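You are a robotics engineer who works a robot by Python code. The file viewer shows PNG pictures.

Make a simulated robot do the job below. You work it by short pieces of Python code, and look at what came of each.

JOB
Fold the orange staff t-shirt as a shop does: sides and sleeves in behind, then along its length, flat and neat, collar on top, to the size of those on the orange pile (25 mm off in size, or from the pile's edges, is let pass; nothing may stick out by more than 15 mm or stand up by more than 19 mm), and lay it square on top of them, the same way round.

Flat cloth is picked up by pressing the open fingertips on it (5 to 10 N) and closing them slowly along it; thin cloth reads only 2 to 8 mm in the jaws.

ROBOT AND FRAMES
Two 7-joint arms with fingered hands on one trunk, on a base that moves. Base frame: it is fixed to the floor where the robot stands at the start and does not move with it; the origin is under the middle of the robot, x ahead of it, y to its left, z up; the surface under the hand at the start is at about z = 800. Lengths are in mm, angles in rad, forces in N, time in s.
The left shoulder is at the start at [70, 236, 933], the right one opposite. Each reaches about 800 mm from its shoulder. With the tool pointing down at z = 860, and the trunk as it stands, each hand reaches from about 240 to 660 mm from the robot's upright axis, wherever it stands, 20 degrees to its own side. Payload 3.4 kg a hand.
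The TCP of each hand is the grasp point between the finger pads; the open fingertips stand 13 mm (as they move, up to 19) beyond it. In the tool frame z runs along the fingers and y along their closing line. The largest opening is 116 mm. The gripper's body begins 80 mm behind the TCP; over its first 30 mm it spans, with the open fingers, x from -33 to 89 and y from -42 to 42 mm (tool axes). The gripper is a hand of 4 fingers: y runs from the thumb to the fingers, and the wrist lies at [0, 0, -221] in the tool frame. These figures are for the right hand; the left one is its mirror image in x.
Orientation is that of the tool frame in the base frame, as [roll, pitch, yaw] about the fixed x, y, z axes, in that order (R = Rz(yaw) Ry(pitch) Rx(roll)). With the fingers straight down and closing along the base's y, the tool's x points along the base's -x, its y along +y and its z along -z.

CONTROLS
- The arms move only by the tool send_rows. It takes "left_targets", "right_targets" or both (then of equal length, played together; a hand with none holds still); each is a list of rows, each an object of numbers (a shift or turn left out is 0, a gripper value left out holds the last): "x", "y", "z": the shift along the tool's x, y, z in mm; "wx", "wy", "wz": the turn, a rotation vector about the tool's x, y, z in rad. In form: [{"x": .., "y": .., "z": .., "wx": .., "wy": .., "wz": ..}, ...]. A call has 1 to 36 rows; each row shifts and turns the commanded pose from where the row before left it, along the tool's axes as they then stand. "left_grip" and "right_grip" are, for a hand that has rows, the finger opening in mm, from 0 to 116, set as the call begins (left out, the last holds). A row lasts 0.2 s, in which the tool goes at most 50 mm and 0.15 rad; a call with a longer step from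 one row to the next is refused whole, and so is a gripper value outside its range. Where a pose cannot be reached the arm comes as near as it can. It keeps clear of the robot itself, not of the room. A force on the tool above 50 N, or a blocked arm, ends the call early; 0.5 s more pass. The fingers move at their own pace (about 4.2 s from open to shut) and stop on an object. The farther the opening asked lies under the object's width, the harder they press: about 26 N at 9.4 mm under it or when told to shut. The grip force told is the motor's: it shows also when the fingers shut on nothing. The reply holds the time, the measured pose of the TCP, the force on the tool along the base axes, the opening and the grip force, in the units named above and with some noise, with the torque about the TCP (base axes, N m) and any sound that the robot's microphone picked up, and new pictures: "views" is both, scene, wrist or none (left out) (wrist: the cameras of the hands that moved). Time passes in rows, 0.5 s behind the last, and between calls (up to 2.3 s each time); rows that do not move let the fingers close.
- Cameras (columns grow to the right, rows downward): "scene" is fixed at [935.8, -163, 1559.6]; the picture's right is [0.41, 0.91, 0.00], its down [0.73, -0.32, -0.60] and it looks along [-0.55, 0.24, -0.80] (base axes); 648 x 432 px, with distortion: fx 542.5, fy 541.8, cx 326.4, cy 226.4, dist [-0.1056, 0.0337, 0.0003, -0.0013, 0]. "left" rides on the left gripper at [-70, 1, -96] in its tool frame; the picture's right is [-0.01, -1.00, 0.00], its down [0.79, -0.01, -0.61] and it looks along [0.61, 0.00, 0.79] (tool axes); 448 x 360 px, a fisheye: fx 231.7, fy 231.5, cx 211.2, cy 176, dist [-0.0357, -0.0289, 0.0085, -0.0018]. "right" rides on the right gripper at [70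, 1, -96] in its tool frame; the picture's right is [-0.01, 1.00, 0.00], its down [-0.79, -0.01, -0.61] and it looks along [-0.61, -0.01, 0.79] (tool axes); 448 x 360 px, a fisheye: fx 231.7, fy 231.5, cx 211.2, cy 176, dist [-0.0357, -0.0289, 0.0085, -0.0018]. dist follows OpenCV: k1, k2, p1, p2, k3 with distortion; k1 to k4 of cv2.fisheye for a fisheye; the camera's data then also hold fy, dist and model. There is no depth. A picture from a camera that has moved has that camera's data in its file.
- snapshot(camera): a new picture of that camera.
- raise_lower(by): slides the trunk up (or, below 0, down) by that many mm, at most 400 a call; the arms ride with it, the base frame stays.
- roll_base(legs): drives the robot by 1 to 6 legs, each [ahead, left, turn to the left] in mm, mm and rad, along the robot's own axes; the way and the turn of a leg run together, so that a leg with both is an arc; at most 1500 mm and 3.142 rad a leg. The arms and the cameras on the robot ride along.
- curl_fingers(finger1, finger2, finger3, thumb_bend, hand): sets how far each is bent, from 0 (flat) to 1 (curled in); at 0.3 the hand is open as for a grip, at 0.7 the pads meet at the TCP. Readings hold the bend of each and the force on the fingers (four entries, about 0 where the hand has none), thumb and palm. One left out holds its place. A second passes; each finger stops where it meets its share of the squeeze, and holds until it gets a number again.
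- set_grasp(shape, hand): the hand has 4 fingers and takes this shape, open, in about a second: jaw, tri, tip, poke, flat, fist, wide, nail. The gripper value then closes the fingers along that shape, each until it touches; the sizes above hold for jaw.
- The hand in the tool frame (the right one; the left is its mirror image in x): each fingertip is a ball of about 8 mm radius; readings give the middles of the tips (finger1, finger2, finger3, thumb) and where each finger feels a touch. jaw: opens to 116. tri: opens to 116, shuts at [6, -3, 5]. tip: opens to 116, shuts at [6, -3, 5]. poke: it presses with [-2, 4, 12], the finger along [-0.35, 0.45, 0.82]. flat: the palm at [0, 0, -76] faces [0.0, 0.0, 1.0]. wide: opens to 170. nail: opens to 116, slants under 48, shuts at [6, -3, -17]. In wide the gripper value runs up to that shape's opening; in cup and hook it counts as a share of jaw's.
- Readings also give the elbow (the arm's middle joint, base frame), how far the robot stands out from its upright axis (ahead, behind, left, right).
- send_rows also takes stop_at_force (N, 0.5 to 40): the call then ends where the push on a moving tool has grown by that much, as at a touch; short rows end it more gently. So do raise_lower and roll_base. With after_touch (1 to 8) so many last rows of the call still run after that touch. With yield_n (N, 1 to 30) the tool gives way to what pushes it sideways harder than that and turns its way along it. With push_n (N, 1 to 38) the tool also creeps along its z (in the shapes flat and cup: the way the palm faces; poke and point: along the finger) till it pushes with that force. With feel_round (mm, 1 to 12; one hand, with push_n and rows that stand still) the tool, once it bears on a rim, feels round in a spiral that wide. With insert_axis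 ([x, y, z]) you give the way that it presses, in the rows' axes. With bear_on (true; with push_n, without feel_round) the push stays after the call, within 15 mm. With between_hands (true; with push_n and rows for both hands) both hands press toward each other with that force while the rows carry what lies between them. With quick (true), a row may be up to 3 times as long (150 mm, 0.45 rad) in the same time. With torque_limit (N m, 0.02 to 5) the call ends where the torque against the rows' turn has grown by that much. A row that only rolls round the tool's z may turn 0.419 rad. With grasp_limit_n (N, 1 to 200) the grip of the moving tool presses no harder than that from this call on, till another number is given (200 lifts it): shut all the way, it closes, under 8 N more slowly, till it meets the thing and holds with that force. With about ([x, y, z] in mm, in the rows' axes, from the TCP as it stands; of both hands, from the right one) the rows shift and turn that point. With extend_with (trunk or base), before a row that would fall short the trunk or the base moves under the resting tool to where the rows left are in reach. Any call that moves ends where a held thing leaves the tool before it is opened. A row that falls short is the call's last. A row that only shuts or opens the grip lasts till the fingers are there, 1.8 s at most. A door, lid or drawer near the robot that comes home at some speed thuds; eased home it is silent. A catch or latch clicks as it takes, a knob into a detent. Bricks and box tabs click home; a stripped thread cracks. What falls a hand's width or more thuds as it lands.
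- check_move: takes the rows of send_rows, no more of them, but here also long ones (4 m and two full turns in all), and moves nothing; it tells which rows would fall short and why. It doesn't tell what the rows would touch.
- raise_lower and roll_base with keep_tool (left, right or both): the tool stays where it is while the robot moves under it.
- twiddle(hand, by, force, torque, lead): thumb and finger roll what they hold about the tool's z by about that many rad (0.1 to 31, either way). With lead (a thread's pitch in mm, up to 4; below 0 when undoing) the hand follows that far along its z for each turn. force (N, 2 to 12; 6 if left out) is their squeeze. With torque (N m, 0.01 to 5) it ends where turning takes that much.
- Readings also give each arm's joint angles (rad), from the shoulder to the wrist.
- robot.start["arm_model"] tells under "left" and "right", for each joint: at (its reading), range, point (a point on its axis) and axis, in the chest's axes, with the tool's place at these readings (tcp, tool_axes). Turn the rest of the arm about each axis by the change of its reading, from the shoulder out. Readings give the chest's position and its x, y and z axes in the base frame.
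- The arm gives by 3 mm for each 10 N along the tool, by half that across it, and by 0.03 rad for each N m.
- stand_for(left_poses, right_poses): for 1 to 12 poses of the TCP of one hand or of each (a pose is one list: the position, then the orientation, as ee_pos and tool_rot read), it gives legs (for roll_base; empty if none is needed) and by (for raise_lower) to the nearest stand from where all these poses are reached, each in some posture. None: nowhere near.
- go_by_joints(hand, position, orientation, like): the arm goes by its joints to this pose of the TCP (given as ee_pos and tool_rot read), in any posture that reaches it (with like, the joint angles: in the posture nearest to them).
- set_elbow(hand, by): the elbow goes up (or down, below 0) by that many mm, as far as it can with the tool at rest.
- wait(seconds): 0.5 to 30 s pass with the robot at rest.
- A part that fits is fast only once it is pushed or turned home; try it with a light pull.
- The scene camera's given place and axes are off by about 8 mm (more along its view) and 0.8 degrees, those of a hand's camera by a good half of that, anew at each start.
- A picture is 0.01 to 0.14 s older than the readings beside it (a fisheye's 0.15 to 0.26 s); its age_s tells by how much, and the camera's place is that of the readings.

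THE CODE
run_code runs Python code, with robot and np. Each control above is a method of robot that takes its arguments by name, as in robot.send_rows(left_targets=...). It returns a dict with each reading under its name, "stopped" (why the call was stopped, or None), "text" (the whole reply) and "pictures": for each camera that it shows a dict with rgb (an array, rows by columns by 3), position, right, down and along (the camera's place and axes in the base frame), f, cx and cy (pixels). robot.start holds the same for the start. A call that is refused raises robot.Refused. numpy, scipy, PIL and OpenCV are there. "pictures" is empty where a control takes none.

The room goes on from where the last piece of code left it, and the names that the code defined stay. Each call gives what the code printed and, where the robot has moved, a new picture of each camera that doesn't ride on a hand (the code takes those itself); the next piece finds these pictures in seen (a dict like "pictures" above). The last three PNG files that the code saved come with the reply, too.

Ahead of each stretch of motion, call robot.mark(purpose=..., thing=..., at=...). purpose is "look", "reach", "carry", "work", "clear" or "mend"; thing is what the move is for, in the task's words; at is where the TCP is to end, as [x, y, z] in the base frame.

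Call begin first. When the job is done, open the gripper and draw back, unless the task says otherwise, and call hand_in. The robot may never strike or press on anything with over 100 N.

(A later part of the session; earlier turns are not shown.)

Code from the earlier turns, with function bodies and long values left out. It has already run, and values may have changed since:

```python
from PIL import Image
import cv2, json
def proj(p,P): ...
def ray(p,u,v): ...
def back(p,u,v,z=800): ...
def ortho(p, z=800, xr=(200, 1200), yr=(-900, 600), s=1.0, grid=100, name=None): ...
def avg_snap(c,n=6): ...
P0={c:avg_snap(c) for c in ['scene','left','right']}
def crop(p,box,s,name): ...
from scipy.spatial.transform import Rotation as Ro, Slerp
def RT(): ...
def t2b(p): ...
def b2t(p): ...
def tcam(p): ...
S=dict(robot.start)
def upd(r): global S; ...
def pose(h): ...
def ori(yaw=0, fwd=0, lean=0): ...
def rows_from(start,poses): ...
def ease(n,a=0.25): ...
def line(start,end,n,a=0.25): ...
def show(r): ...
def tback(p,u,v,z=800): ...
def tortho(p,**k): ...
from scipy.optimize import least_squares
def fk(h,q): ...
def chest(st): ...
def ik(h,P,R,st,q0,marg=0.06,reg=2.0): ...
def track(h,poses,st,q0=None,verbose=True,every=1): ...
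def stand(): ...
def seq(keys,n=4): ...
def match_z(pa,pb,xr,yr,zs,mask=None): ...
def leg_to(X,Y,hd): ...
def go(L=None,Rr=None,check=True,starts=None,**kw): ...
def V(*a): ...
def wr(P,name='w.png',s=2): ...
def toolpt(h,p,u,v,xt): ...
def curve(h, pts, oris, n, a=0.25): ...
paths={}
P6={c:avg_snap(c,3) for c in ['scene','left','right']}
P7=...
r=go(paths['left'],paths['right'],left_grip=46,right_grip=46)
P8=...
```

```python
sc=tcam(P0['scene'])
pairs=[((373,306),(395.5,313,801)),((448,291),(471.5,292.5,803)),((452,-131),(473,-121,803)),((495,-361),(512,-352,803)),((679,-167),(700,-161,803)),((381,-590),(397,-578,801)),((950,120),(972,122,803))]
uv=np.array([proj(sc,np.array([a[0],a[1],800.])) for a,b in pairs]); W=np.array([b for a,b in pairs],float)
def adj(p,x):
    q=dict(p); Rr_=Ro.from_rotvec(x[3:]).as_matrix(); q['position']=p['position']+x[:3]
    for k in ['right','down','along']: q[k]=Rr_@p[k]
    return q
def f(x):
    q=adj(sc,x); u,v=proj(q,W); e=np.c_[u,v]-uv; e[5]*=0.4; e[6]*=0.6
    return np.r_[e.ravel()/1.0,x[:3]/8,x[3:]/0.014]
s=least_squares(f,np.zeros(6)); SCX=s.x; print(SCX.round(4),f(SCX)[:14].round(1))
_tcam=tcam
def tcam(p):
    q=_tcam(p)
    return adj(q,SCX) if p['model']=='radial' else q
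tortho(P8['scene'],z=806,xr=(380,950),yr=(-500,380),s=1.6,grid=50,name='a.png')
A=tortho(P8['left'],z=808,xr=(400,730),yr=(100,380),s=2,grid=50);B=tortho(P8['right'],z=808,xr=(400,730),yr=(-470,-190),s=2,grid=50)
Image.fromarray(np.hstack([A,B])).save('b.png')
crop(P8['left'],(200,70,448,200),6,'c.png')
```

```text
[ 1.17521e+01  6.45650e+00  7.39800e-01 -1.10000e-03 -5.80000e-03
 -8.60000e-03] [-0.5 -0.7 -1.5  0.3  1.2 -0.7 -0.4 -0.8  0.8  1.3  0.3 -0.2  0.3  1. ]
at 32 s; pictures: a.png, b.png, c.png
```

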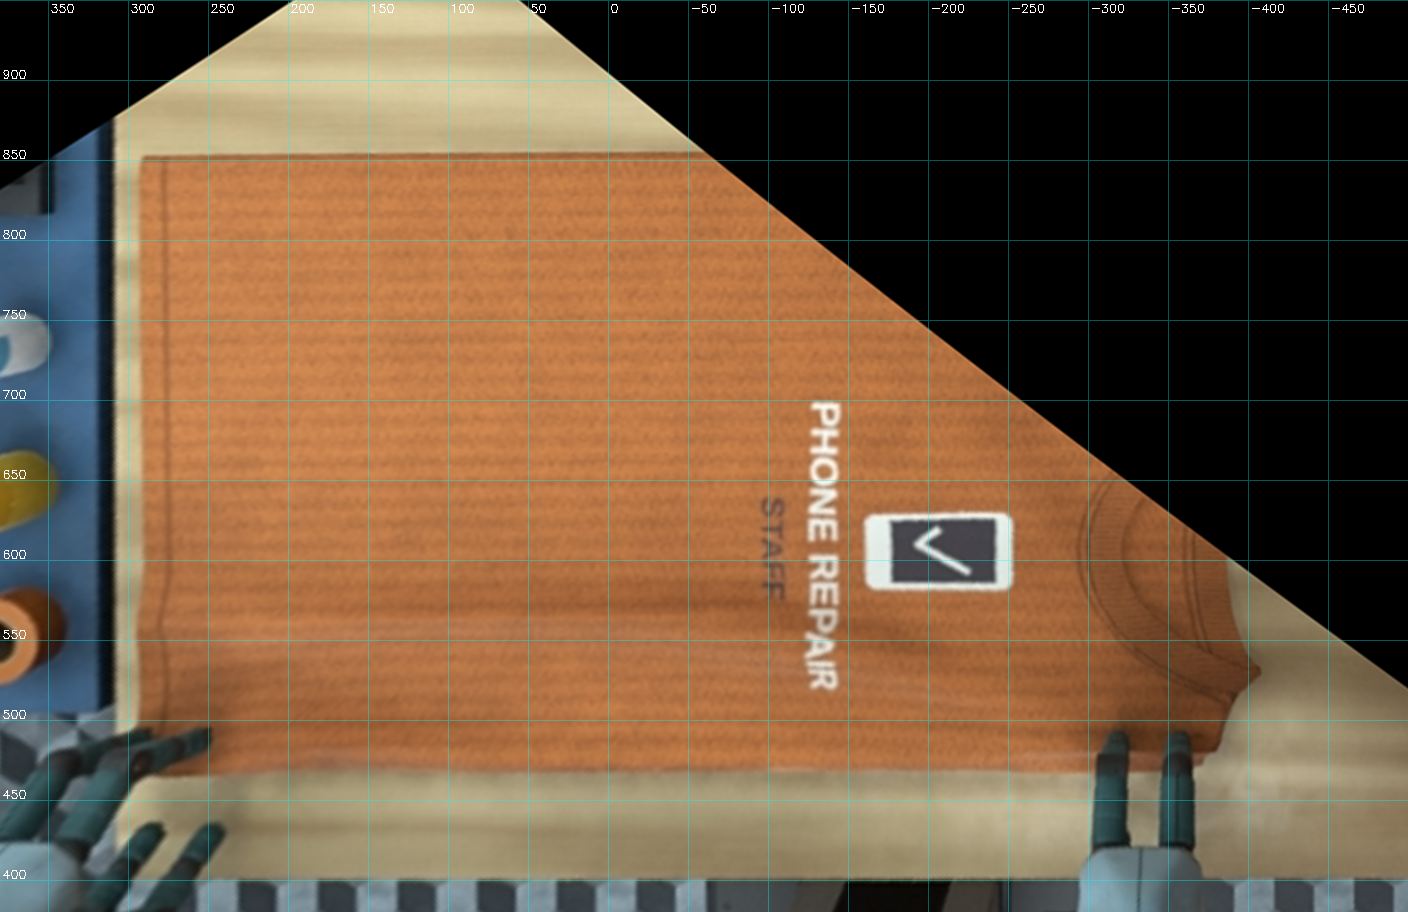

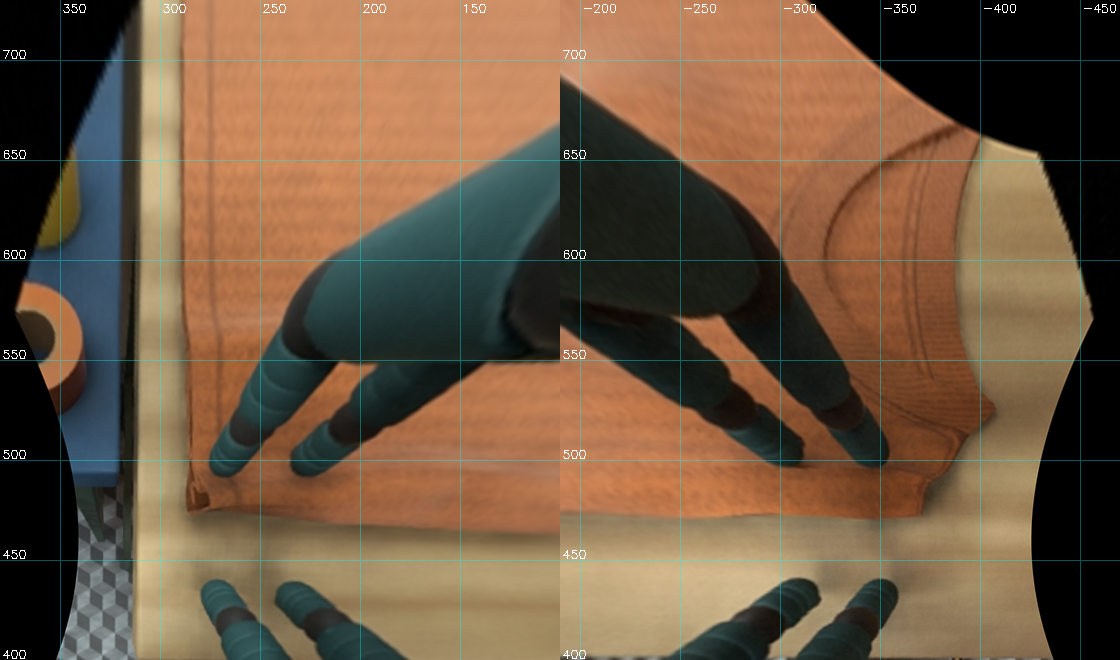

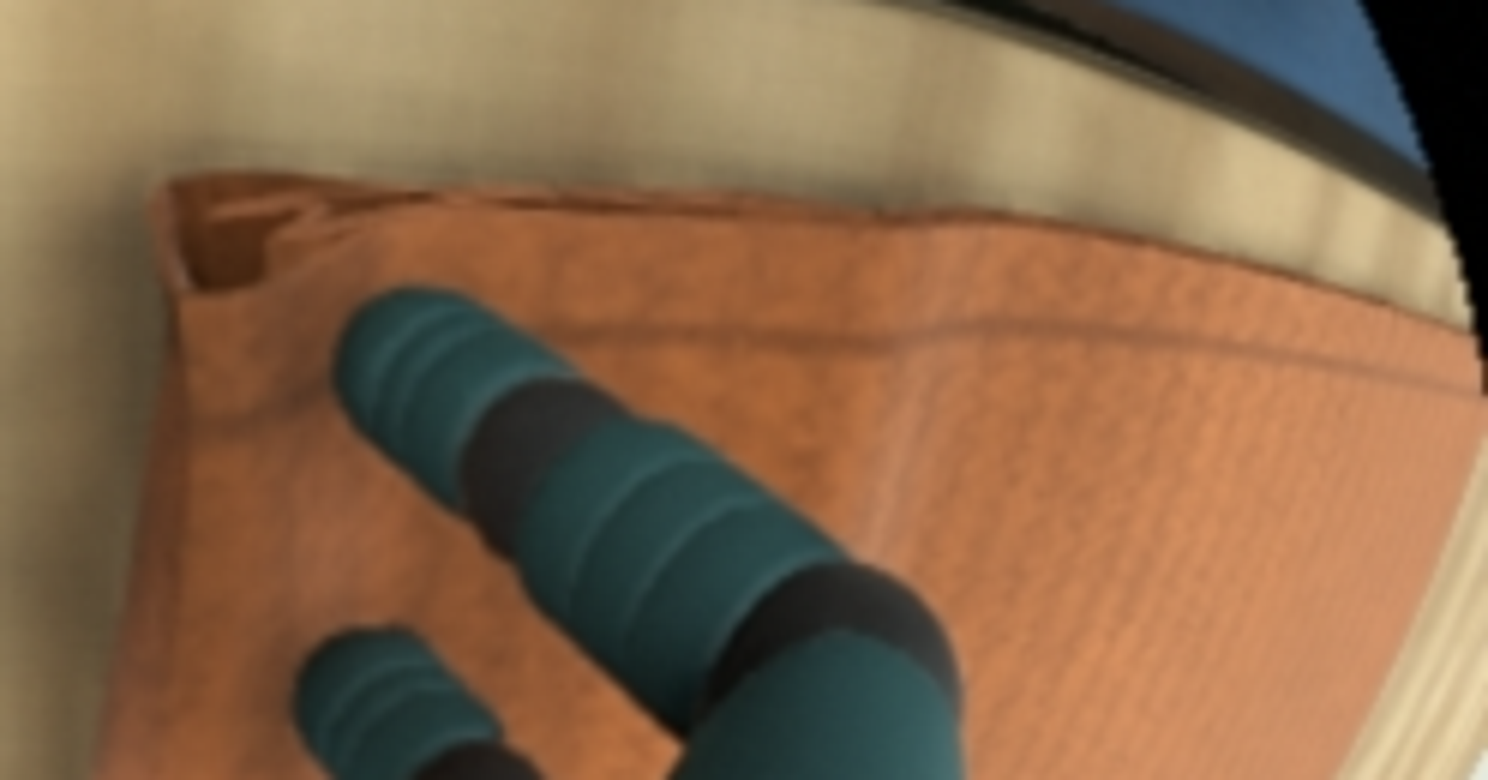

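```python
def relief(p,name,z=806,xr=(420,900),yr=(-450,330),s=1.6,sig=4,gain=5):
    im=tortho(p,z=z,xr=xr,yr=yr,s=s,grid=0).astype(np.float32)
    m=((im[...,0]>1.45*im[...,1])&(im[...,0]>90)).astype(np.float32); m=cv2.erode(m,np.ones((5,5)))
    g=im[...,1]+im[...,0]*0.5
    a=cv2.GaussianBlur(g*m,(0,0),sig*s)/(cv2.GaussianBlur(m,(0,0),sig*s)+1e-4)
    b=cv2.GaussianBlur(g*m,(0,0),60*s)/(cv2.GaussianBlur(m,(0,0),60*s)+1e-4)
    o=np.clip(128+gain*128*(a/b-1),0,255)*m
    o=cv2.cvtColor(o.astype(np.uint8),cv2.COLOR_GRAY2RGB)
    for x in range(int(np.ceil(xr[0]/50))*50,xr[1],50): cv2.putText(o,str(x),(2,int((xr[1]-x)*s)),0,0.4,(255,255,0),1)
    for y in range(int(np.ceil(yr[0]/50))*50,yr[1],50): cv2.putText(o,str(y),(int((yr[1]-y)*s),12),0,0.4,(255,255,0),1)
    Image.fromarray(o).save(name)
P8['scene']=avg_snap('scene',12)
relief(P8['scene'],'a.png')
relief(P0['scene'],'b.png',xr=(520,1000))
P8['right']=avg_snap('right',8)
im=P8['right']['rgb'][40:330,0:200]; im=np.clip((im.astype(float)-30)*1.5,0,255).astype(np.uint8)
Image.fromarray(im).resize((800,1160),Image.BICUBIC).save('c.png')
```

```text
code20:8: RuntimeWarning: invalid value encountered in divide
  o=np.clip(128+gain*128*(a/b-1),0,255)*m
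code20:9: RuntimeWarning: invalid value encountered in cast
  o=cv2.cvtColor(o.astype(np.uint8),cv2.COLOR_GRAY2RGB)
at 32 s; pictures: a.png, b.png, c.png
```

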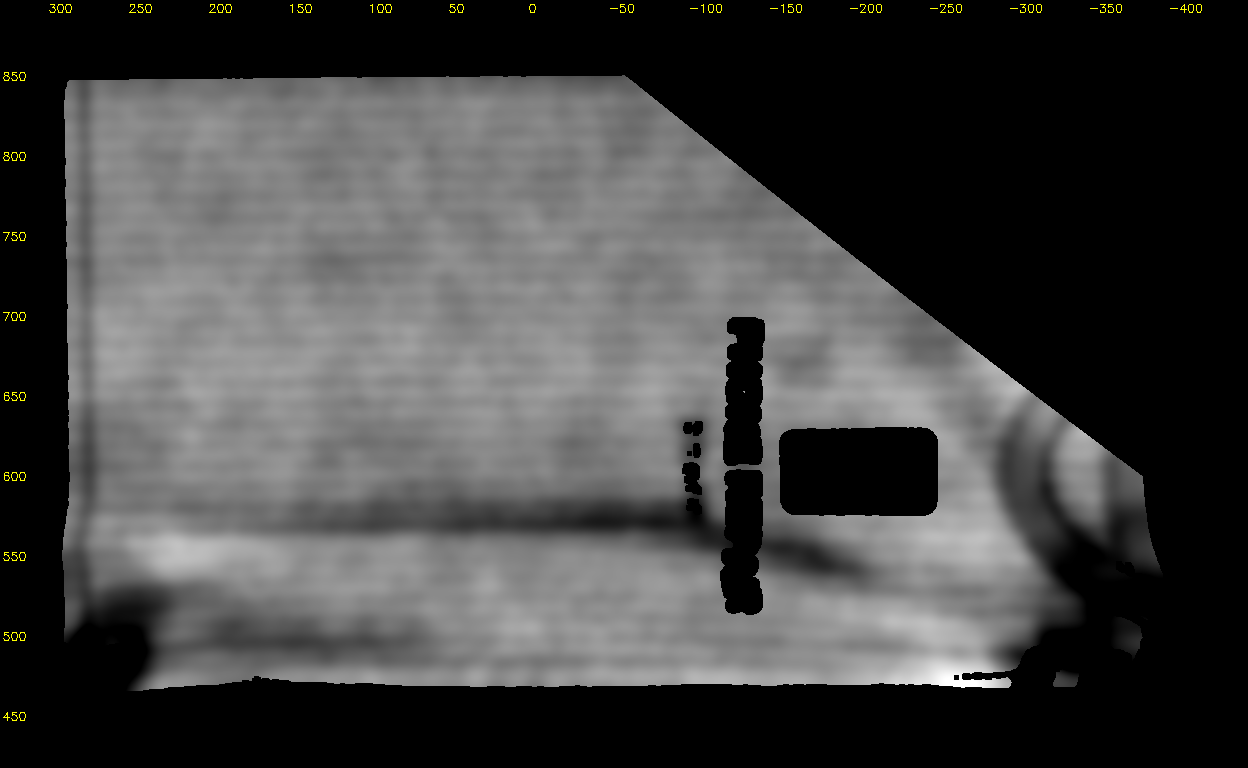

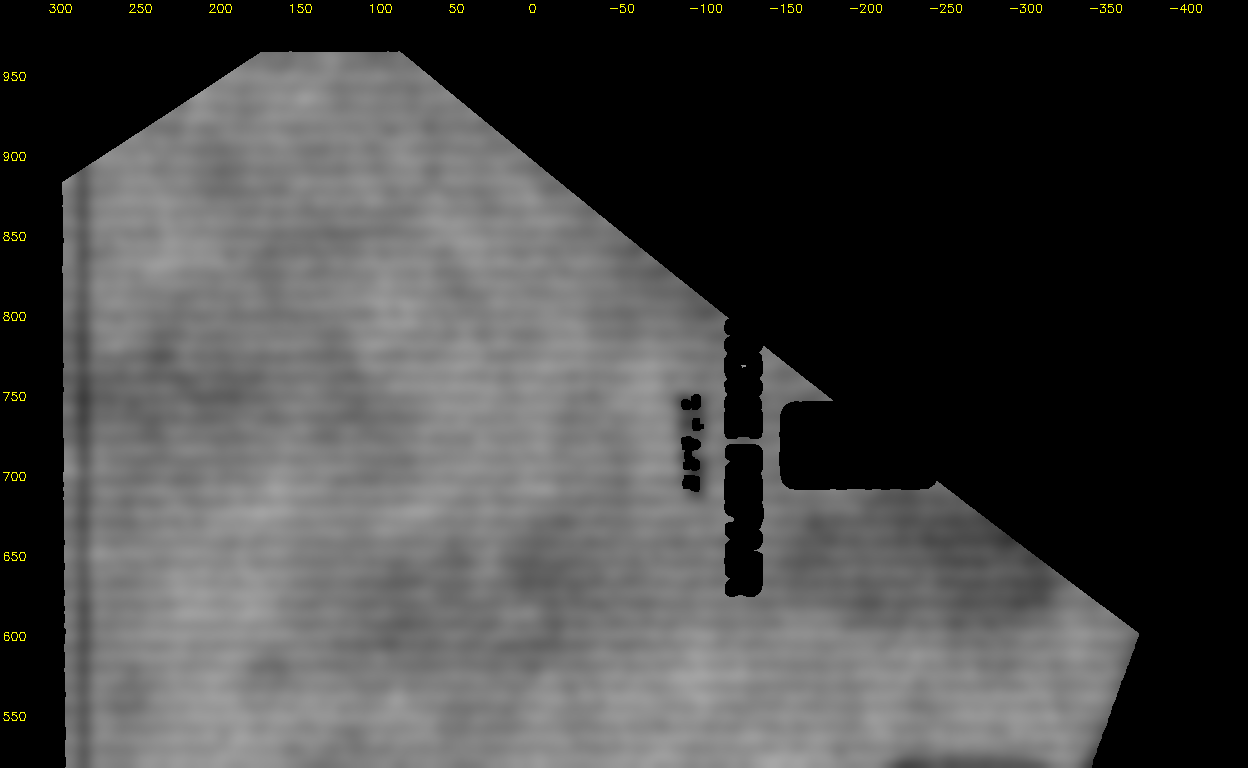

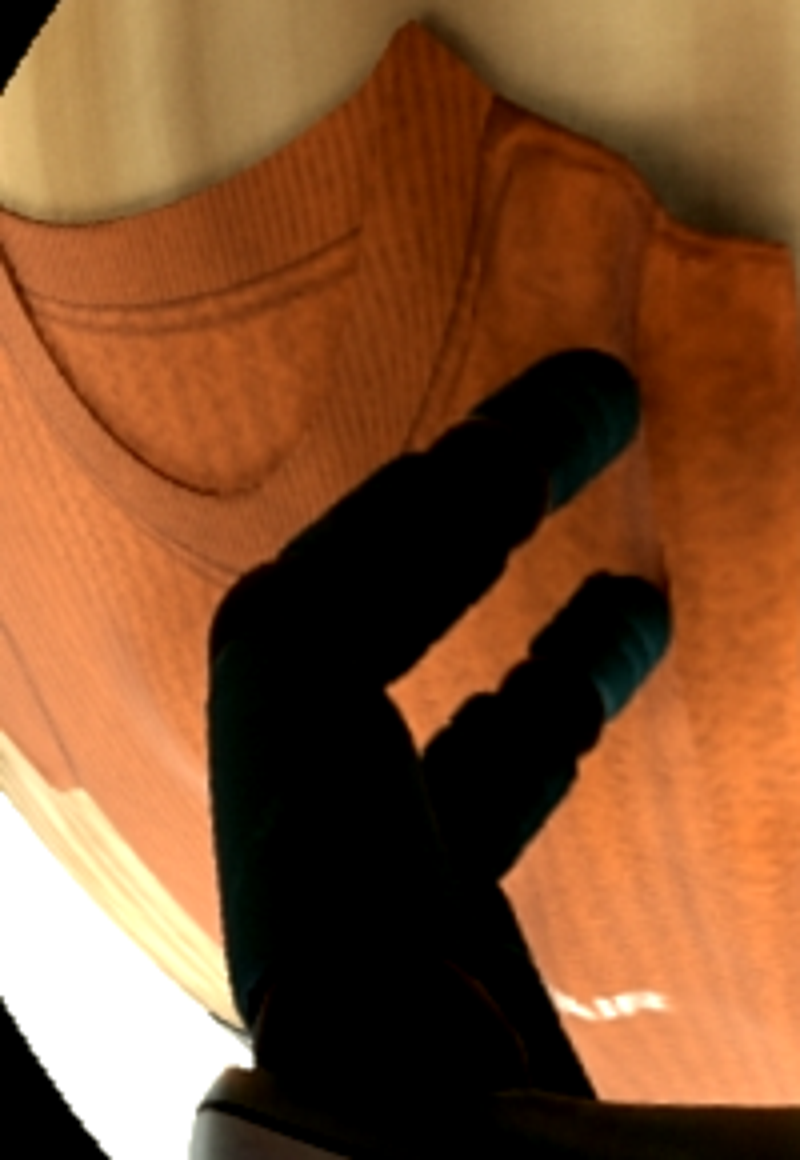

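```python
p,R=pose('right')
Rr=curve('right',[p,(452,-345,850),(390,-410,852),(332,-470,835)],[R,ori(90,5),ori(85,0),ori(80,0)],9)
robot.mark(purpose='look',thing='floor under the table, on the way to the orange pile',at=t2b([332,-470,835]).round().tolist())
r=go(None,Rr)
if r:
    P9=avg_snap('right',6)
    im=np.clip(255*(P9['rgb']/255.)**0.7,0,255).astype(np.uint8)
    Image.fromarray(im).resize((1344,1080),Image.BICUBIC).save('a.png')
    q=dict(P9); q['rgb']=im
    tortho(q,z=0,xr=(-100,1200),yr=(-900,500),s=0.8,grid=100,name='b.png')
```

```text
stopped: None t 35.1
left T [462.5 255.5 827.8] z_t [ 0.14  0.   -0.99] y_t [-0.99 -0.   -0.14] F [ 0.4 -0.3 -0.7] w 46.8 gf 0.0 elb [ 209.  456. 1105.] q [1.838, 1.573, -2.093, 2.382, -1.868, 1.304, 0.853]
right T [ 331.8 -469.9  835.1] z_t [-0.  0. -1.] y_t [-0.98  0.18  0.  ] F [ 0.  -0.3  0. ] w 47.1 gf 0.0 elb [  30. -515. 1063.] q [1.817, 2.272, -1.965, 2.482, -1.826, 1.574, 0.417]
base T [110.  -52.5] -0.3 chest z 1112.2 out [410.0, 260.0, 570.0, 530.0]
at 35 s; pictures: scene, a.png, b.png
```

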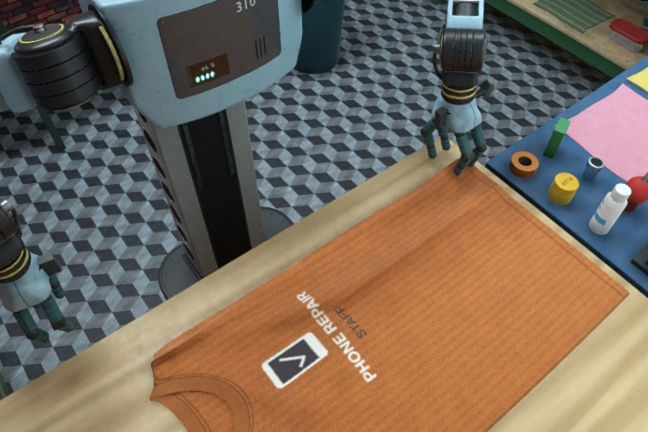

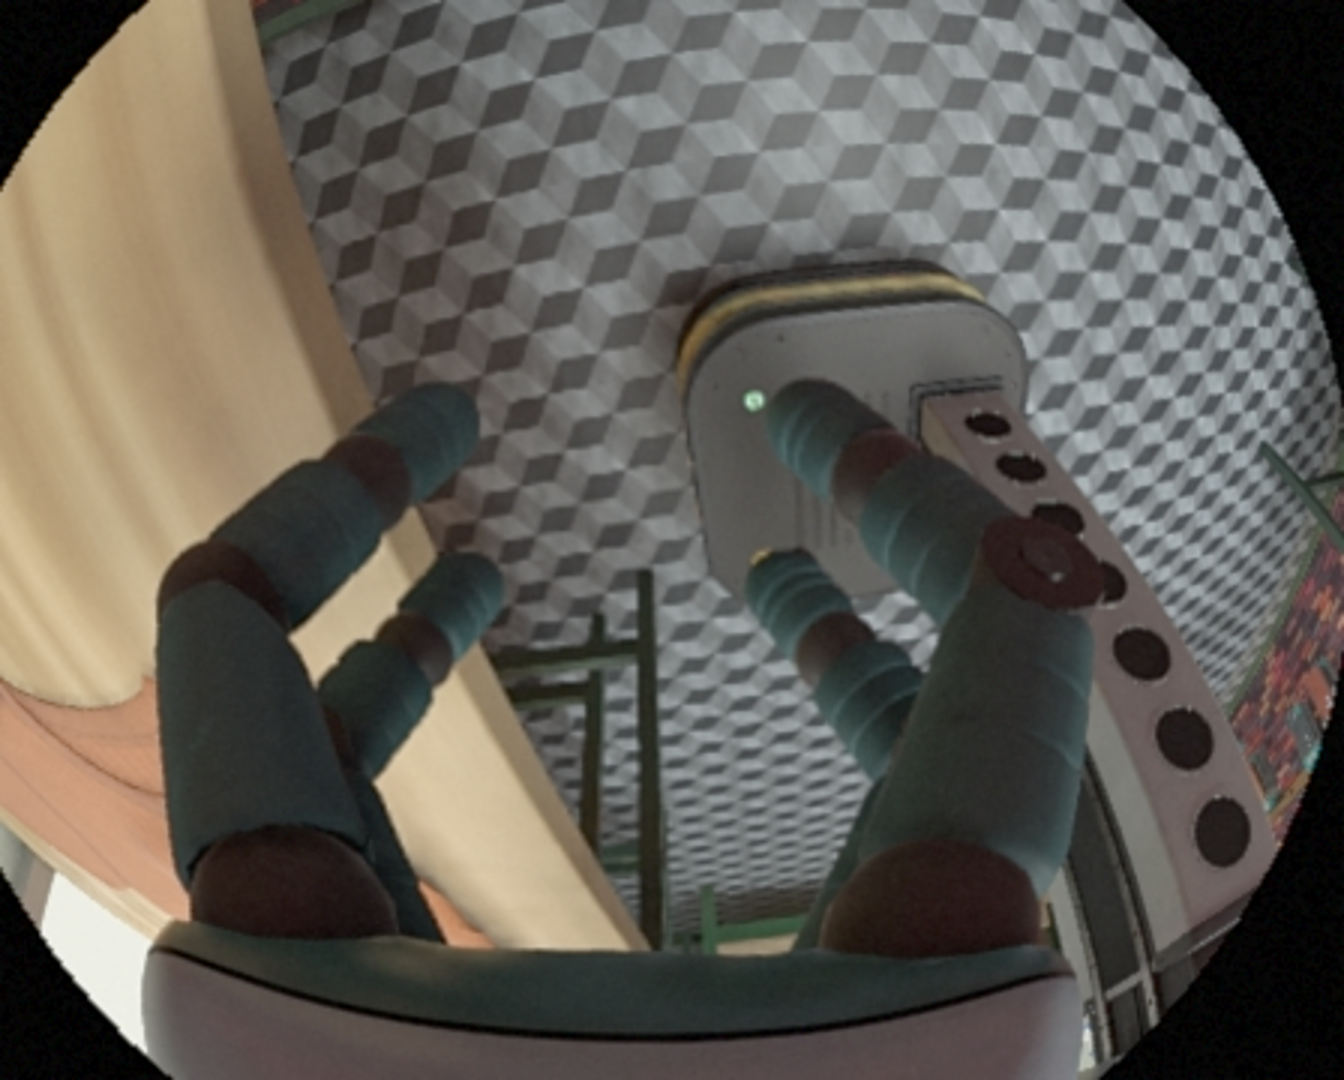

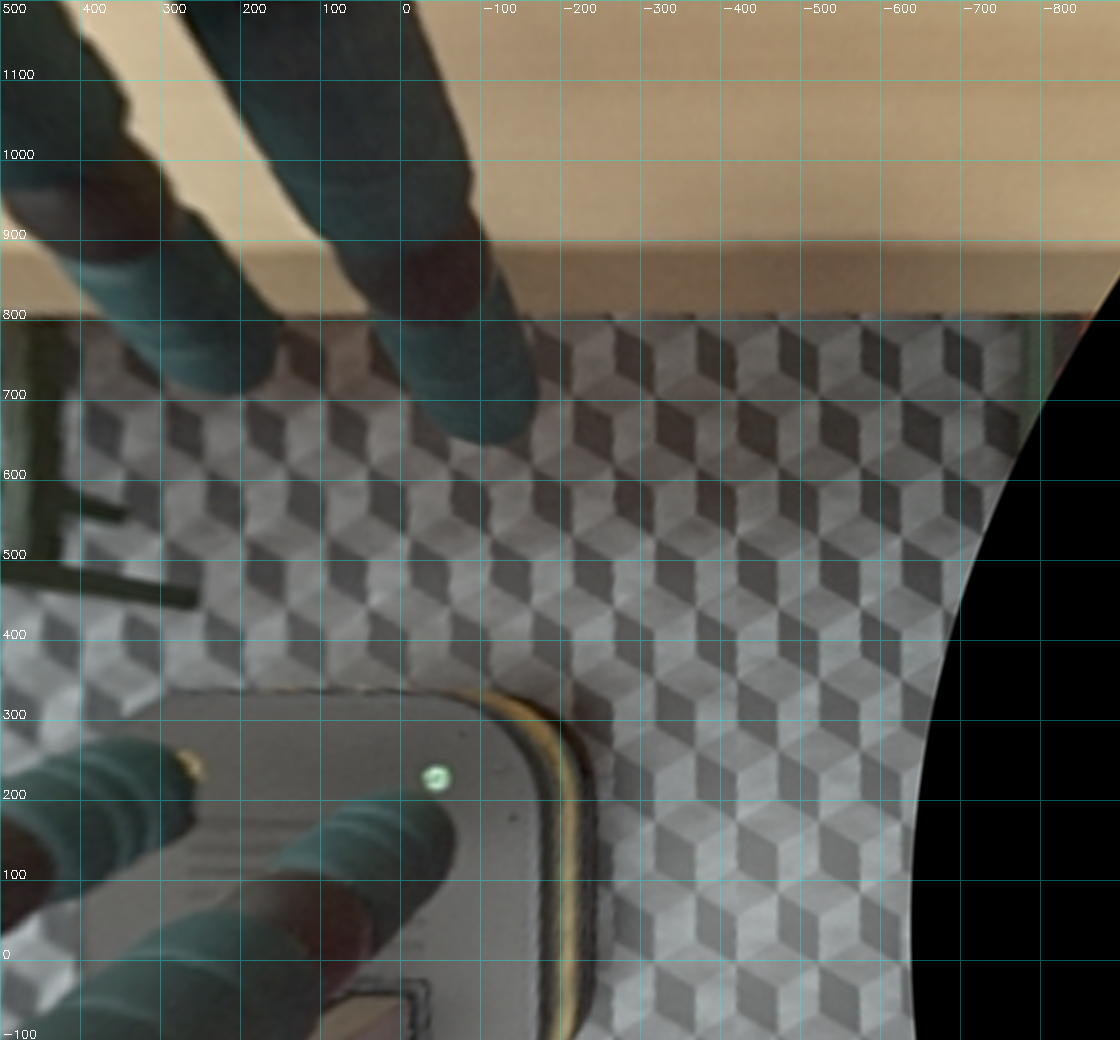

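```python
sc9=avg_snap('scene',8)
crop(sc9,(120,270,360,432),5,'a.png')
for st in [(150,-50,0,1112),(175,-50,0,1112),(175,-50,0,1170)]:
  print('STAND',st)
  for h,Y in [('left',252),('right',-335)]:
    keys=[([520,Y,870],ori(90)),([742,Y,850],ori(90)),([742,Y,816],ori(90)),([605,Y,955],ori(90)),([492,Y,1046],ori(90)),([722,Y,822],ori(90,-15)),([750,Y,828],ori(90,-5))]
    ps=seq(keys); q=np.array(S['left_joint angles'])
    for i,(P,R) in enumerate(ps):
        q,ep,er,pts=ik(h,P,R,st,q)
        if i%4==3: print(h,P.round(),round(ep,1),round(er,3),q.round(2),pts[3].round())
```

```text
STAND (150, -50, 0, 1112)
left [742. 252. 850.] 0.0 0.0 [ 1.67  0.67 -1.9   1.08 -1.37  1.37  0.38] [ 454.  335. 1126.]
left [742. 252. 816.] 0.0 0.0 [ 1.6   0.66 -1.91  1.05 -1.38  1.31  0.37] [ 457.  331. 1111.]
left [605. 252. 955.] 0.0 0.0 [ 1.97  1.15 -1.85  1.86 -1.39  1.61  0.69] [ 354.  423. 1159.]
left [ 492.  252. 1046.] 0.0 0.0 [ 2.21  1.39 -1.7   2.19 -1.17  1.91  0.86] [ 288.  449. 1156.]
left [722. 252. 822.] 0.1 0.0 [ 1.53  0.45 -1.87  0.66 -1.29  1.61  0.18] [ 482.  280. 1095.]
left [750. 252. 828.] 0.0 0.0 [ 1.57  0.53 -1.87  0.8  -1.34  1.45  0.25] [ 474.  300. 1105.]
right [ 742. -335.  850.] 0.0 0.0 [ 1.67  0.65 -1.89  1.1  -1.38  1.37  0.42] [ 458. -430. 1126.]
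right [ 742. -335.  816.] 0.0 0.0 [ 1.6   0.63 -1.91  1.07 -1.39  1.31  0.41] [ 460. -426. 1111.]
right [ 605. -335.  955.] 0.0 0.0 [ 1.97  1.11 -1.85  1.87 -1.38  1.6   0.74] [ 362. -519. 1162.]
right [ 492. -335. 1046.] 0.0 0.0 [ 2.2   1.34 -1.69  2.2  -1.15  1.88  0.92] [ 298. -546. 1163.]
right [ 722. -335.  822.] 0.1 0.0 [ 1.54  0.43 -1.87  0.68 -1.28  1.61  0.23] [ 483. -376. 1095.]
right [ 750. -335.  828.] 0.0 0.0 [ 1.58  0.51 -1.87  0.83 -1.34  1.45  0.29] [ 476. -395. 1106.]
STAND (175, -50, 0, 1112)
left [742. 252. 850.] 0.0 0.0 [ 1.7   0.77 -1.92  1.26 -1.4   1.36  0.46] [ 463.  358. 1132.]
left [742. 252. 816.] 0.0 0.0 [ 1.64  0.76 -1.94  1.24 -1.41  1.29  0.45] [ 466.  354. 1118.]
left [605. 252. 955.] 0.0 0.0 [ 2.    1.22 -1.86  1.97 -1.39  1.62  0.73] [ 361.  433. 1155.]
left [ 492.  252. 1046.] 0.0 0.0 [ 2.24  1.45 -1.68  2.27 -1.13  1.94  0.9 ] [ 298.  454. 1148.]
left [722. 252. 822.] 0.0 0.0 [ 1.58  0.6  -1.89  0.94 -1.29  1.57  0.31] [ 490.  317. 1106.]
left [750. 252. 828.] 0.0 0.0 [ 1.61  0.66 -1.89  1.04 -1.36  1.42  0.36] [ 482.  331. 1113.]
right [ 742. -335.  850.] 0.0 0.0 [ 1.7   0.75 -1.92  1.28 -1.4   1.36  0.5 ] [ 467. -452. 1131.]
right [ 742. -335.  816.] 0.0 0.0 [ 1.64  0.73 -1.93  1.25 -1.42  1.29  0.49] [ 471. -449. 1117.]
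right [ 605. -335.  955.] 0.0 0.0 [ 1.99  1.18 -1.85  1.98 -1.38  1.61  0.78] [ 370. -529. 1158.]
right [ 492. -335. 1046.] 0.0 0.0 [ 2.24  1.4  -1.68  2.29 -1.11  1.91  0.96] [ 309. -551. 1156.]
right [ 722. -335.  822.] 0.0 0.0 [ 1.58  0.58 -1.89  0.96 -1.29  1.57  0.35] [ 493. -413. 1106.]
right [ 750. -335.  828.] 0.0 0.0 [ 1.61  0.63 -1.89  1.06 -1.36  1.42  0.4 ] [ 486. -426. 1114.]
STAND (175, -50, 0, 1170)
left [742. 252. 850.] 0.0 0.0 [ 1.59  0.74 -1.95  1.21 -1.42  1.24  0.44] [ 469.  350. 1165.]
left [742. 252. 816.] 0.0 0.0 [ 1.52  0.7  -1.96  1.15 -1.43  1.18  0.43] [ 474.  343. 1150.]
left [605. 252. 955.] 0.0 0.0 [ 1.89  1.23 -1.91  1.99 -1.49  1.49  0.74] [ 362.  435. 1198.]
left [ 492.  252. 1046.] 0.0 0.0 [ 2.11  1.54 -1.74  2.37 -1.28  1.82  0.87] [ 283.  458. 1186.]
left [722. 252. 822.] 0.0 0.0 [ 1.45  0.54 -1.89  0.83 -1.31  1.48  0.26] [ 495.  302. 1133.]
left [750. 252. 828.] 0.0 0.0 [ 1.49  0.61 -1.88  0.96 -1.38  1.32  0.32] [ 487.  319. 1143.]
right [ 742. -335.  850.] 0.0 0.0 [ 1.59  0.71 -1.94  1.22 -1.43  1.25  0.49] [ 473. -445. 1164.]
right [ 742. -335.  816.] 0.0 0.0 [ 1.52  0.68 -1.95  1.17 -1.44  1.18  0.47] [ 477. -438. 1149.]
right [ 605. -335.  955.] 0.0 0.0 [ 1.88  1.19 -1.9   2.01 -1.49  1.48  0.79] [ 372. -530. 1200.]
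right [ 492. -335. 1046.] 0.0 0.0 [ 2.11  1.48 -1.74  2.39 -1.26  1.79  0.94] [ 296. -556. 1193.]
right [ 722. -335.  822.] 0.0 0.0 [ 1.46  0.52 -1.89  0.85 -1.31  1.48  0.3 ] [ 497. -398. 1133.]
right [ 750. -335.  828.] 0.0 0.0 [ 1.49  0.58 -1.88  0.97 -1.39  1.32  0.37] [ 490. -414. 1143.]
at 35 s; pictures: a.png
```

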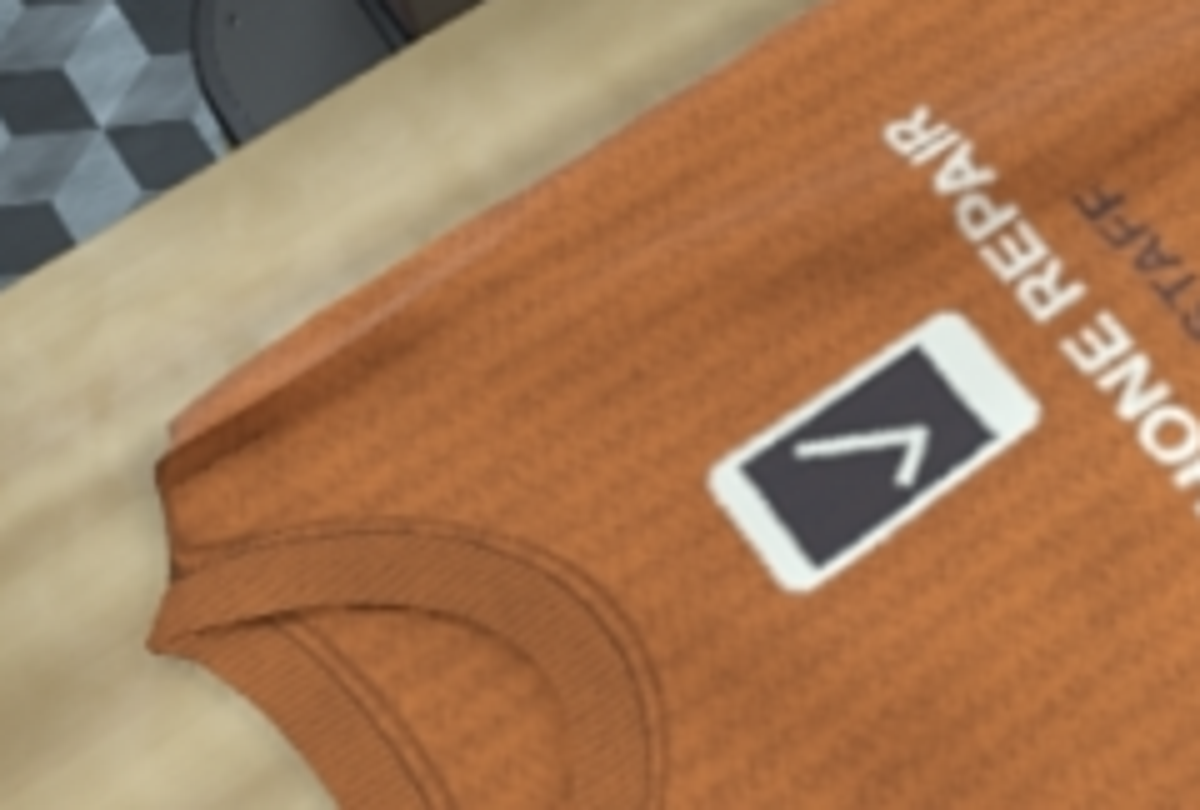

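```python
def tri(obs):
    A=np.zeros((3,3));b=np.zeros(3)
    for p,u,v in obs:
        q=tcam(p); w=ray(q,u,v); M=np.eye(3)-np.outer(w,w); A+=M; b+=M@q['position']
    X=np.linalg.solve(A,b)
    return X,[round(float(np.linalg.norm(np.cross(X-tcam(p)['position'],ray(tcam(p),u,v)))),1) for p,u,v in obs]
print('bottle cap',tri([(P0['scene'],1246/2,379/2),(P6['left'],253/1.7,3/1.7)]))
pl,Rl=pose('left'); pr,Rr0=pose('right')
L=curve('left',[pl,(475,254,852),(580,251,868),(692,250,862)],[Rl,ori(90,5),ori(90),ori(90)],13)
Rr=curve('right',[pr,(400,-440,865),(560,-365,875),(692,-335,862)],[Rr0,ori(84),ori(90),ori(90)],13)
robot.mark(purpose='reach',thing='orange staff t-shirt',at=t2b([742,250,816]).round().tolist())
r=go(L,Rr)
if r:
    r=upd(robot.roll_base(legs=[leg_to(160,-52.5,stand()[2])])); show(r)
    P10={c:avg_snap(c,4) for c in ['scene','left','right']}; wr(P10,s=1.7)
    A=tortho(P10['left'],z=804,xr=(560,900),yr=(120,420),s=2,grid=50);B=tortho(P10['right'],z=804,xr=(560,900),yr=(-470,-170),s=2,grid=50)
    Image.fromarray(np.hstack([A,B])).save('a.png')
```

```text
bottle cap (array([734.039627  , 363.05937953, 908.76793444]), [3.8, 3.8])
stopped: None t 38.4
left T [692.2 250.4 861.9] z_t [-0.   -0.01 -1.  ] y_t [-1. -0.  0.] F [-0.5 -0.1  0.1] w 46.8 gf 0.0 elb [ 403.  342. 1137.] q [1.723, 0.721, -1.932, 1.161, -1.354, 1.379, 0.4]
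right T [ 693.  -333.7  861.3] z_t [ 0.   -0.01 -1.  ] y_t [-1.  0. -0.] F [-0.  -0.6  0.6] w 47.1 gf 0.0 elb [ 408. -440. 1137.] q [1.717, 0.674, -1.922, 1.173, -1.368, 1.379, 0.463]
base T [110.  -52.5] -0.3 chest z 1112.9 out [650.0, 260.0, 470.0, 460.0]
stopped: None t 40.1
left T [741.6 250.4 862.6] z_t [-0.   -0.01 -1.  ] y_t [-1. -0.  0.] F [-0.2 -0.3 -0.3] w 46.8 gf 0.0 elb [ 452.  343. 1137.] q [1.724, 0.723, -1.932, 1.162, -1.354, 1.379, 0.401]
right T [ 742.2 -334.2  862.1] z_t [ 0.   -0.01 -1.  ] y_t [-1.  0. -0.] F [-0.4 -1.4  0. ] w 47.1 gf 0.0 elb [ 459. -440. 1137.] q [1.717, 0.675, -1.922, 1.176, -1.37, 1.379, 0.463]
base T [158.3 -52.2] 0.1 chest z 1113.0 out [650.0, 260.0, 470.0, 460.0]
at 40 s; pictures: scene, w.png, a.png
```

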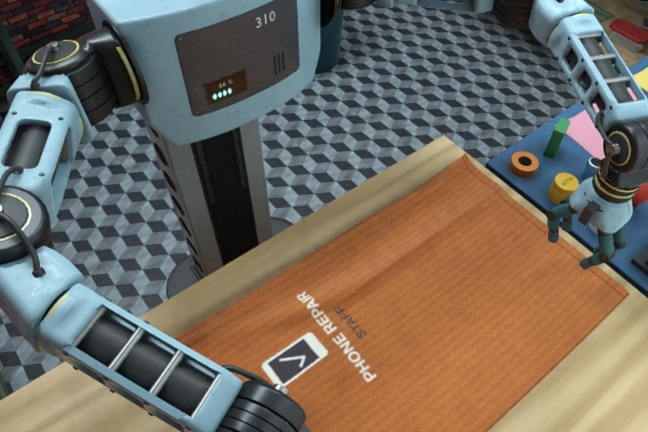

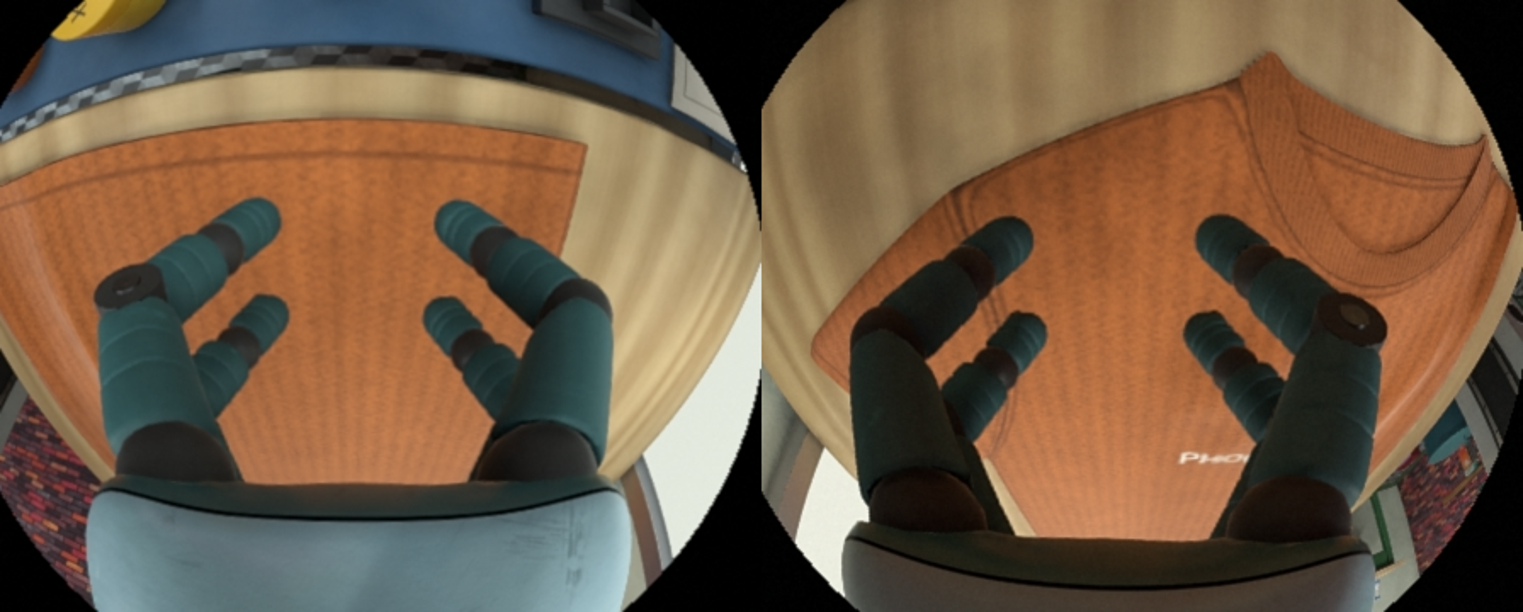

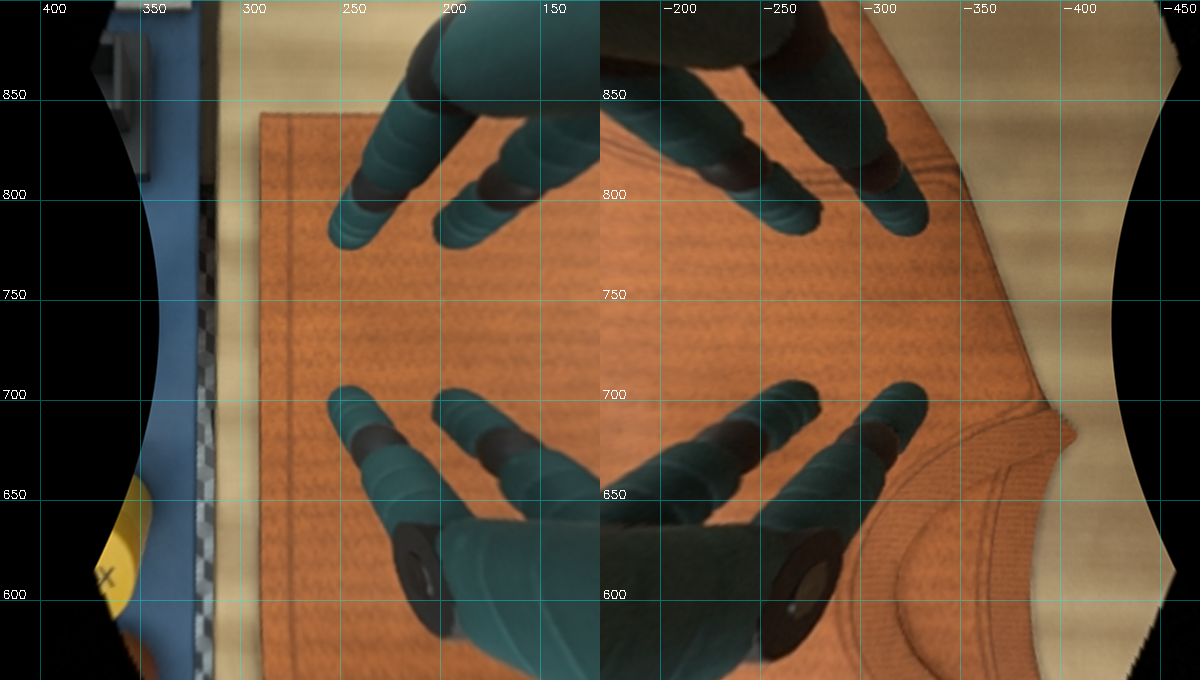

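```python
L=line(pose('left'),(V(742,247,834),ori(90)),4,a=0); L+= [L[-1]]*8
Rr=line(pose('right'),(V(742,-333,834),ori(90)),4,a=0); Rr+=[Rr[-1]]*8
r=go(L,Rr,push_n=7)
if r and 3.5<S['left_ft_force'][2]<12 and 3.5<S['right_ft_force'][2]<12:
    robot.mark(purpose='reach',thing='orange staff t-shirt',at=t2b([720,247,817]).round().tolist())
    Z=[dict(y=2.75)]*8+[dict(x=0)]*3
    r=upd(robot.send_rows(left_targets=Z,right_targets=Z,left_grip=0,right_grip=0,push_n=7)); show(r)
    P11={c:avg_snap(c,3) for c in ['scene','left','right']}; wr(P11,s=1.7)
    tortho(P11['scene'],z=806,xr=(380,950),yr=(-500,380),s=1.3,grid=50,name='a.png')
```

```text
stopped: None t 43.1
left T [742.3 246.9 816.3] z_t [ 0.  0. -1.] y_t [-1. -0. -0.] F [0.4 0.8 7.5] w 45.9 gf 0.1 elb [ 459.  336. 1117.] q [1.634, 0.691, -1.943, 1.127, -1.382, 1.29, 0.403]
right T [ 741.8 -332.7  815.6] z_t [ 0.  0. -1.] y_t [-1.  0. -0.] F [ 0.4 -0.5  6.9] w 46.5 gf 0.0 elb [ 463. -435. 1116.] q [1.625, 0.654, -1.929, 1.14, -1.391, 1.29, 0.454]
base T [158.3 -52.2] 0.1 chest z 1113.0 out [650.0, 260.0, 460.0, 450.0]
stopped: None t 46.0
left T [720.3 246.2 817.2] z_t [ 0.  0. -1.] y_t [-1. -0. -0.] F [ 0.1 -0.8  5.4] w 0.0 gf 25.9 elb [ 445.  355. 1122.] q [1.662, 0.775, -1.957, 1.285, -1.415, 1.279, 0.475]
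right T [ 720.3 -332.8  815.8] z_t [ 0.01  0.   -1.  ] y_t [-1.    0.   -0.01] F [1.  0.1 5.2] w 0.0 gf 26.1 elb [ 449. -455. 1120.] q [1.651, 0.738, -1.943, 1.295, -1.424, 1.276, 0.525]
base T [158.3 -52.2] 0.1 chest z 1112.9 out [610.0, 260.0, 480.0, 470.0]
at 46 s; pictures: scene, w.png, a.png
```

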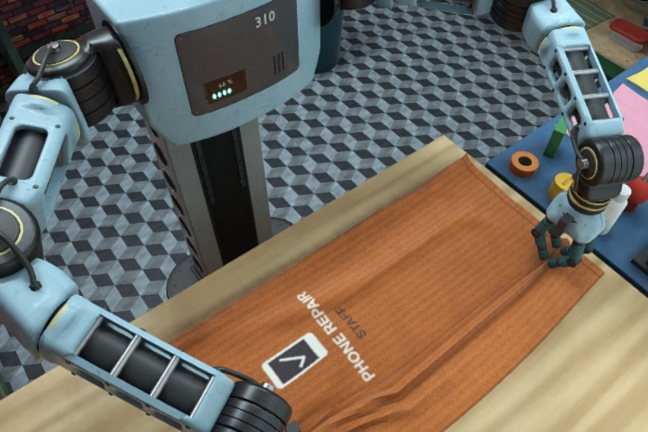

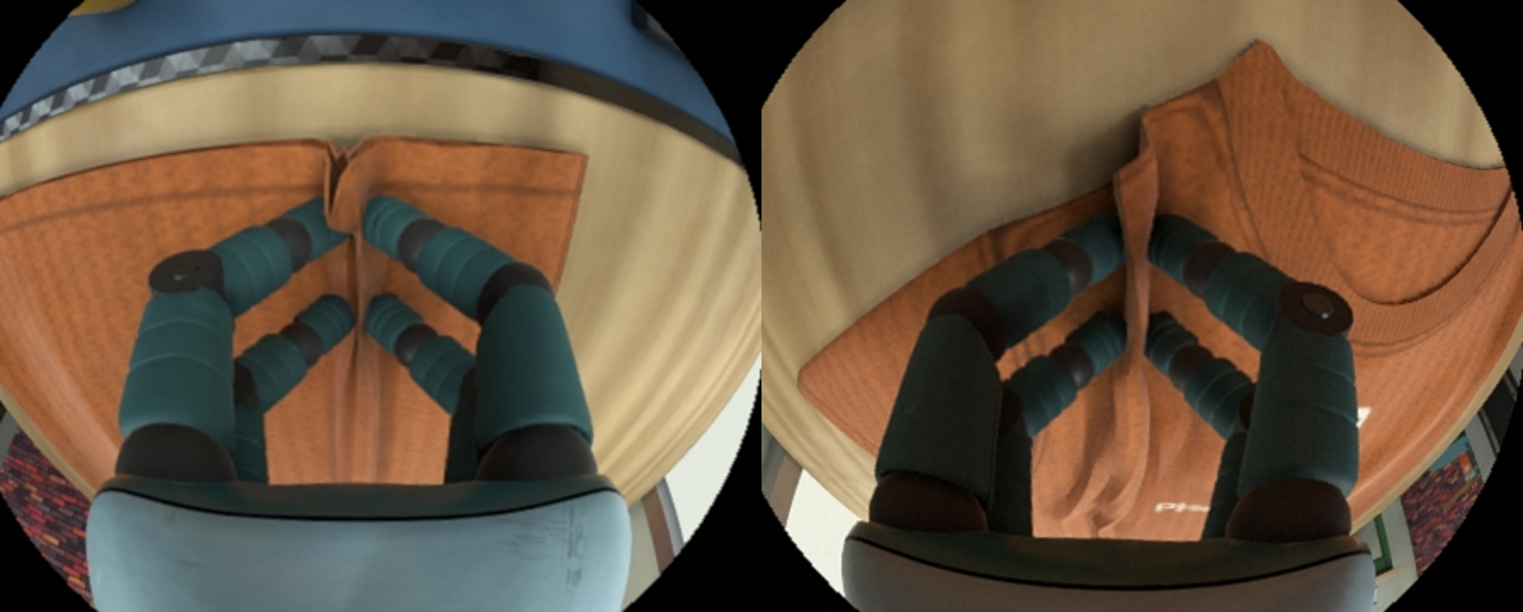

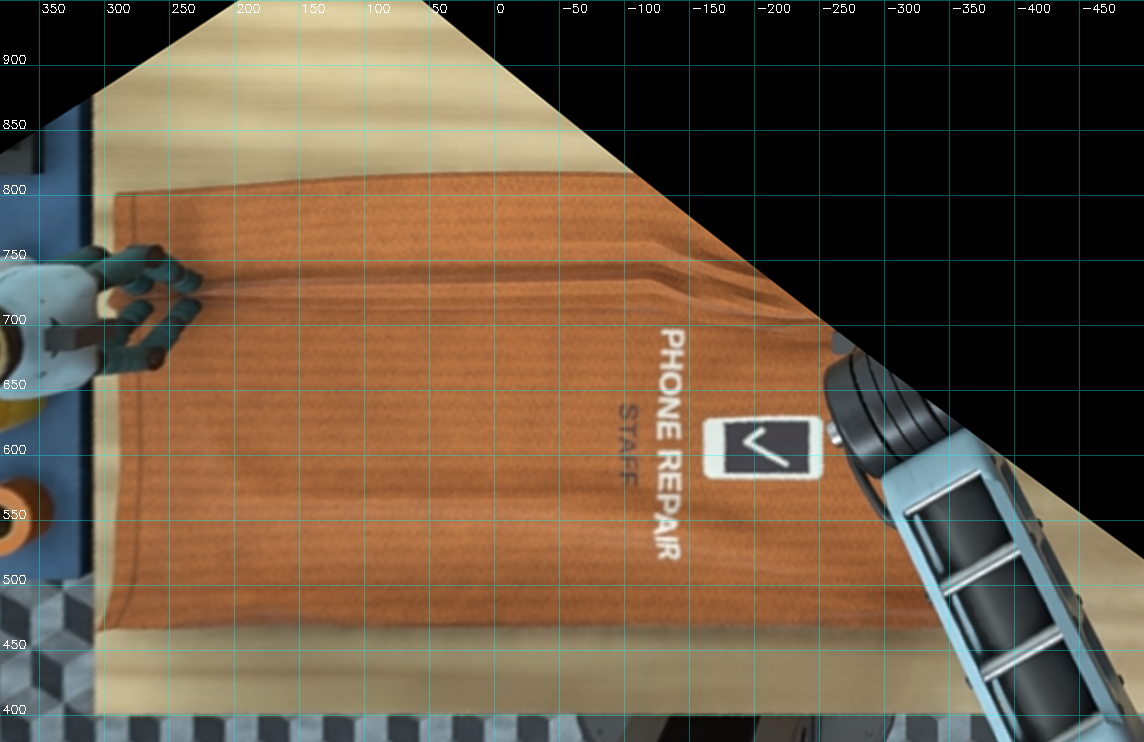

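```python
robot.mark(purpose='work',thing='orange staff t-shirt',at=t2b([494,248,1046]).round().tolist())
for h,Y in [('left',248.5),('right',-335.5)]:
    p,R=pose(h)
    paths[h]=curve(h,[p,(703,(p[1]+Y)/2,848),(615,Y,948),(494,Y,1046)],[R,ori(90),ori(90),ori(90)],18)
r=go(paths['left'],paths['right'])
if r:
    P12={c:avg_snap(c,3) for c in ['scene','left','right']}; wr(P12,s=1.7)
    crop(P12['scene'],(0,0,648,432),2,'a.png')
```

```text
stopped: None t 50.5
left T [ 494.3  249.  1044.4] z_t [-0. -0. -1.] y_t [-1. -0.  0.] F [ 0.3 -1.7 -1. ] w 0.0 gf 26.6 elb [ 291.  448. 1153.] q [2.18, 1.412, -1.658, 2.213, -1.168, 1.916, 0.874]
right T [ 495.1 -335.1 1044.9] z_t [-0.01 -0.   -1.  ] y_t [-1.    0.    0.01] F [ 0.7 -0.2 -0.7] w 0.0 gf 25.9 elb [ 303. -550. 1165.] q [2.206, 1.339, -1.689, 2.218, -1.138, 1.88, 0.937]
base T [158.3 -52.2] 0.1 chest z 1113.8 out [390.0, 260.0, 570.0, 560.0]
at 51 s; pictures: scene, w.png, a.png
```

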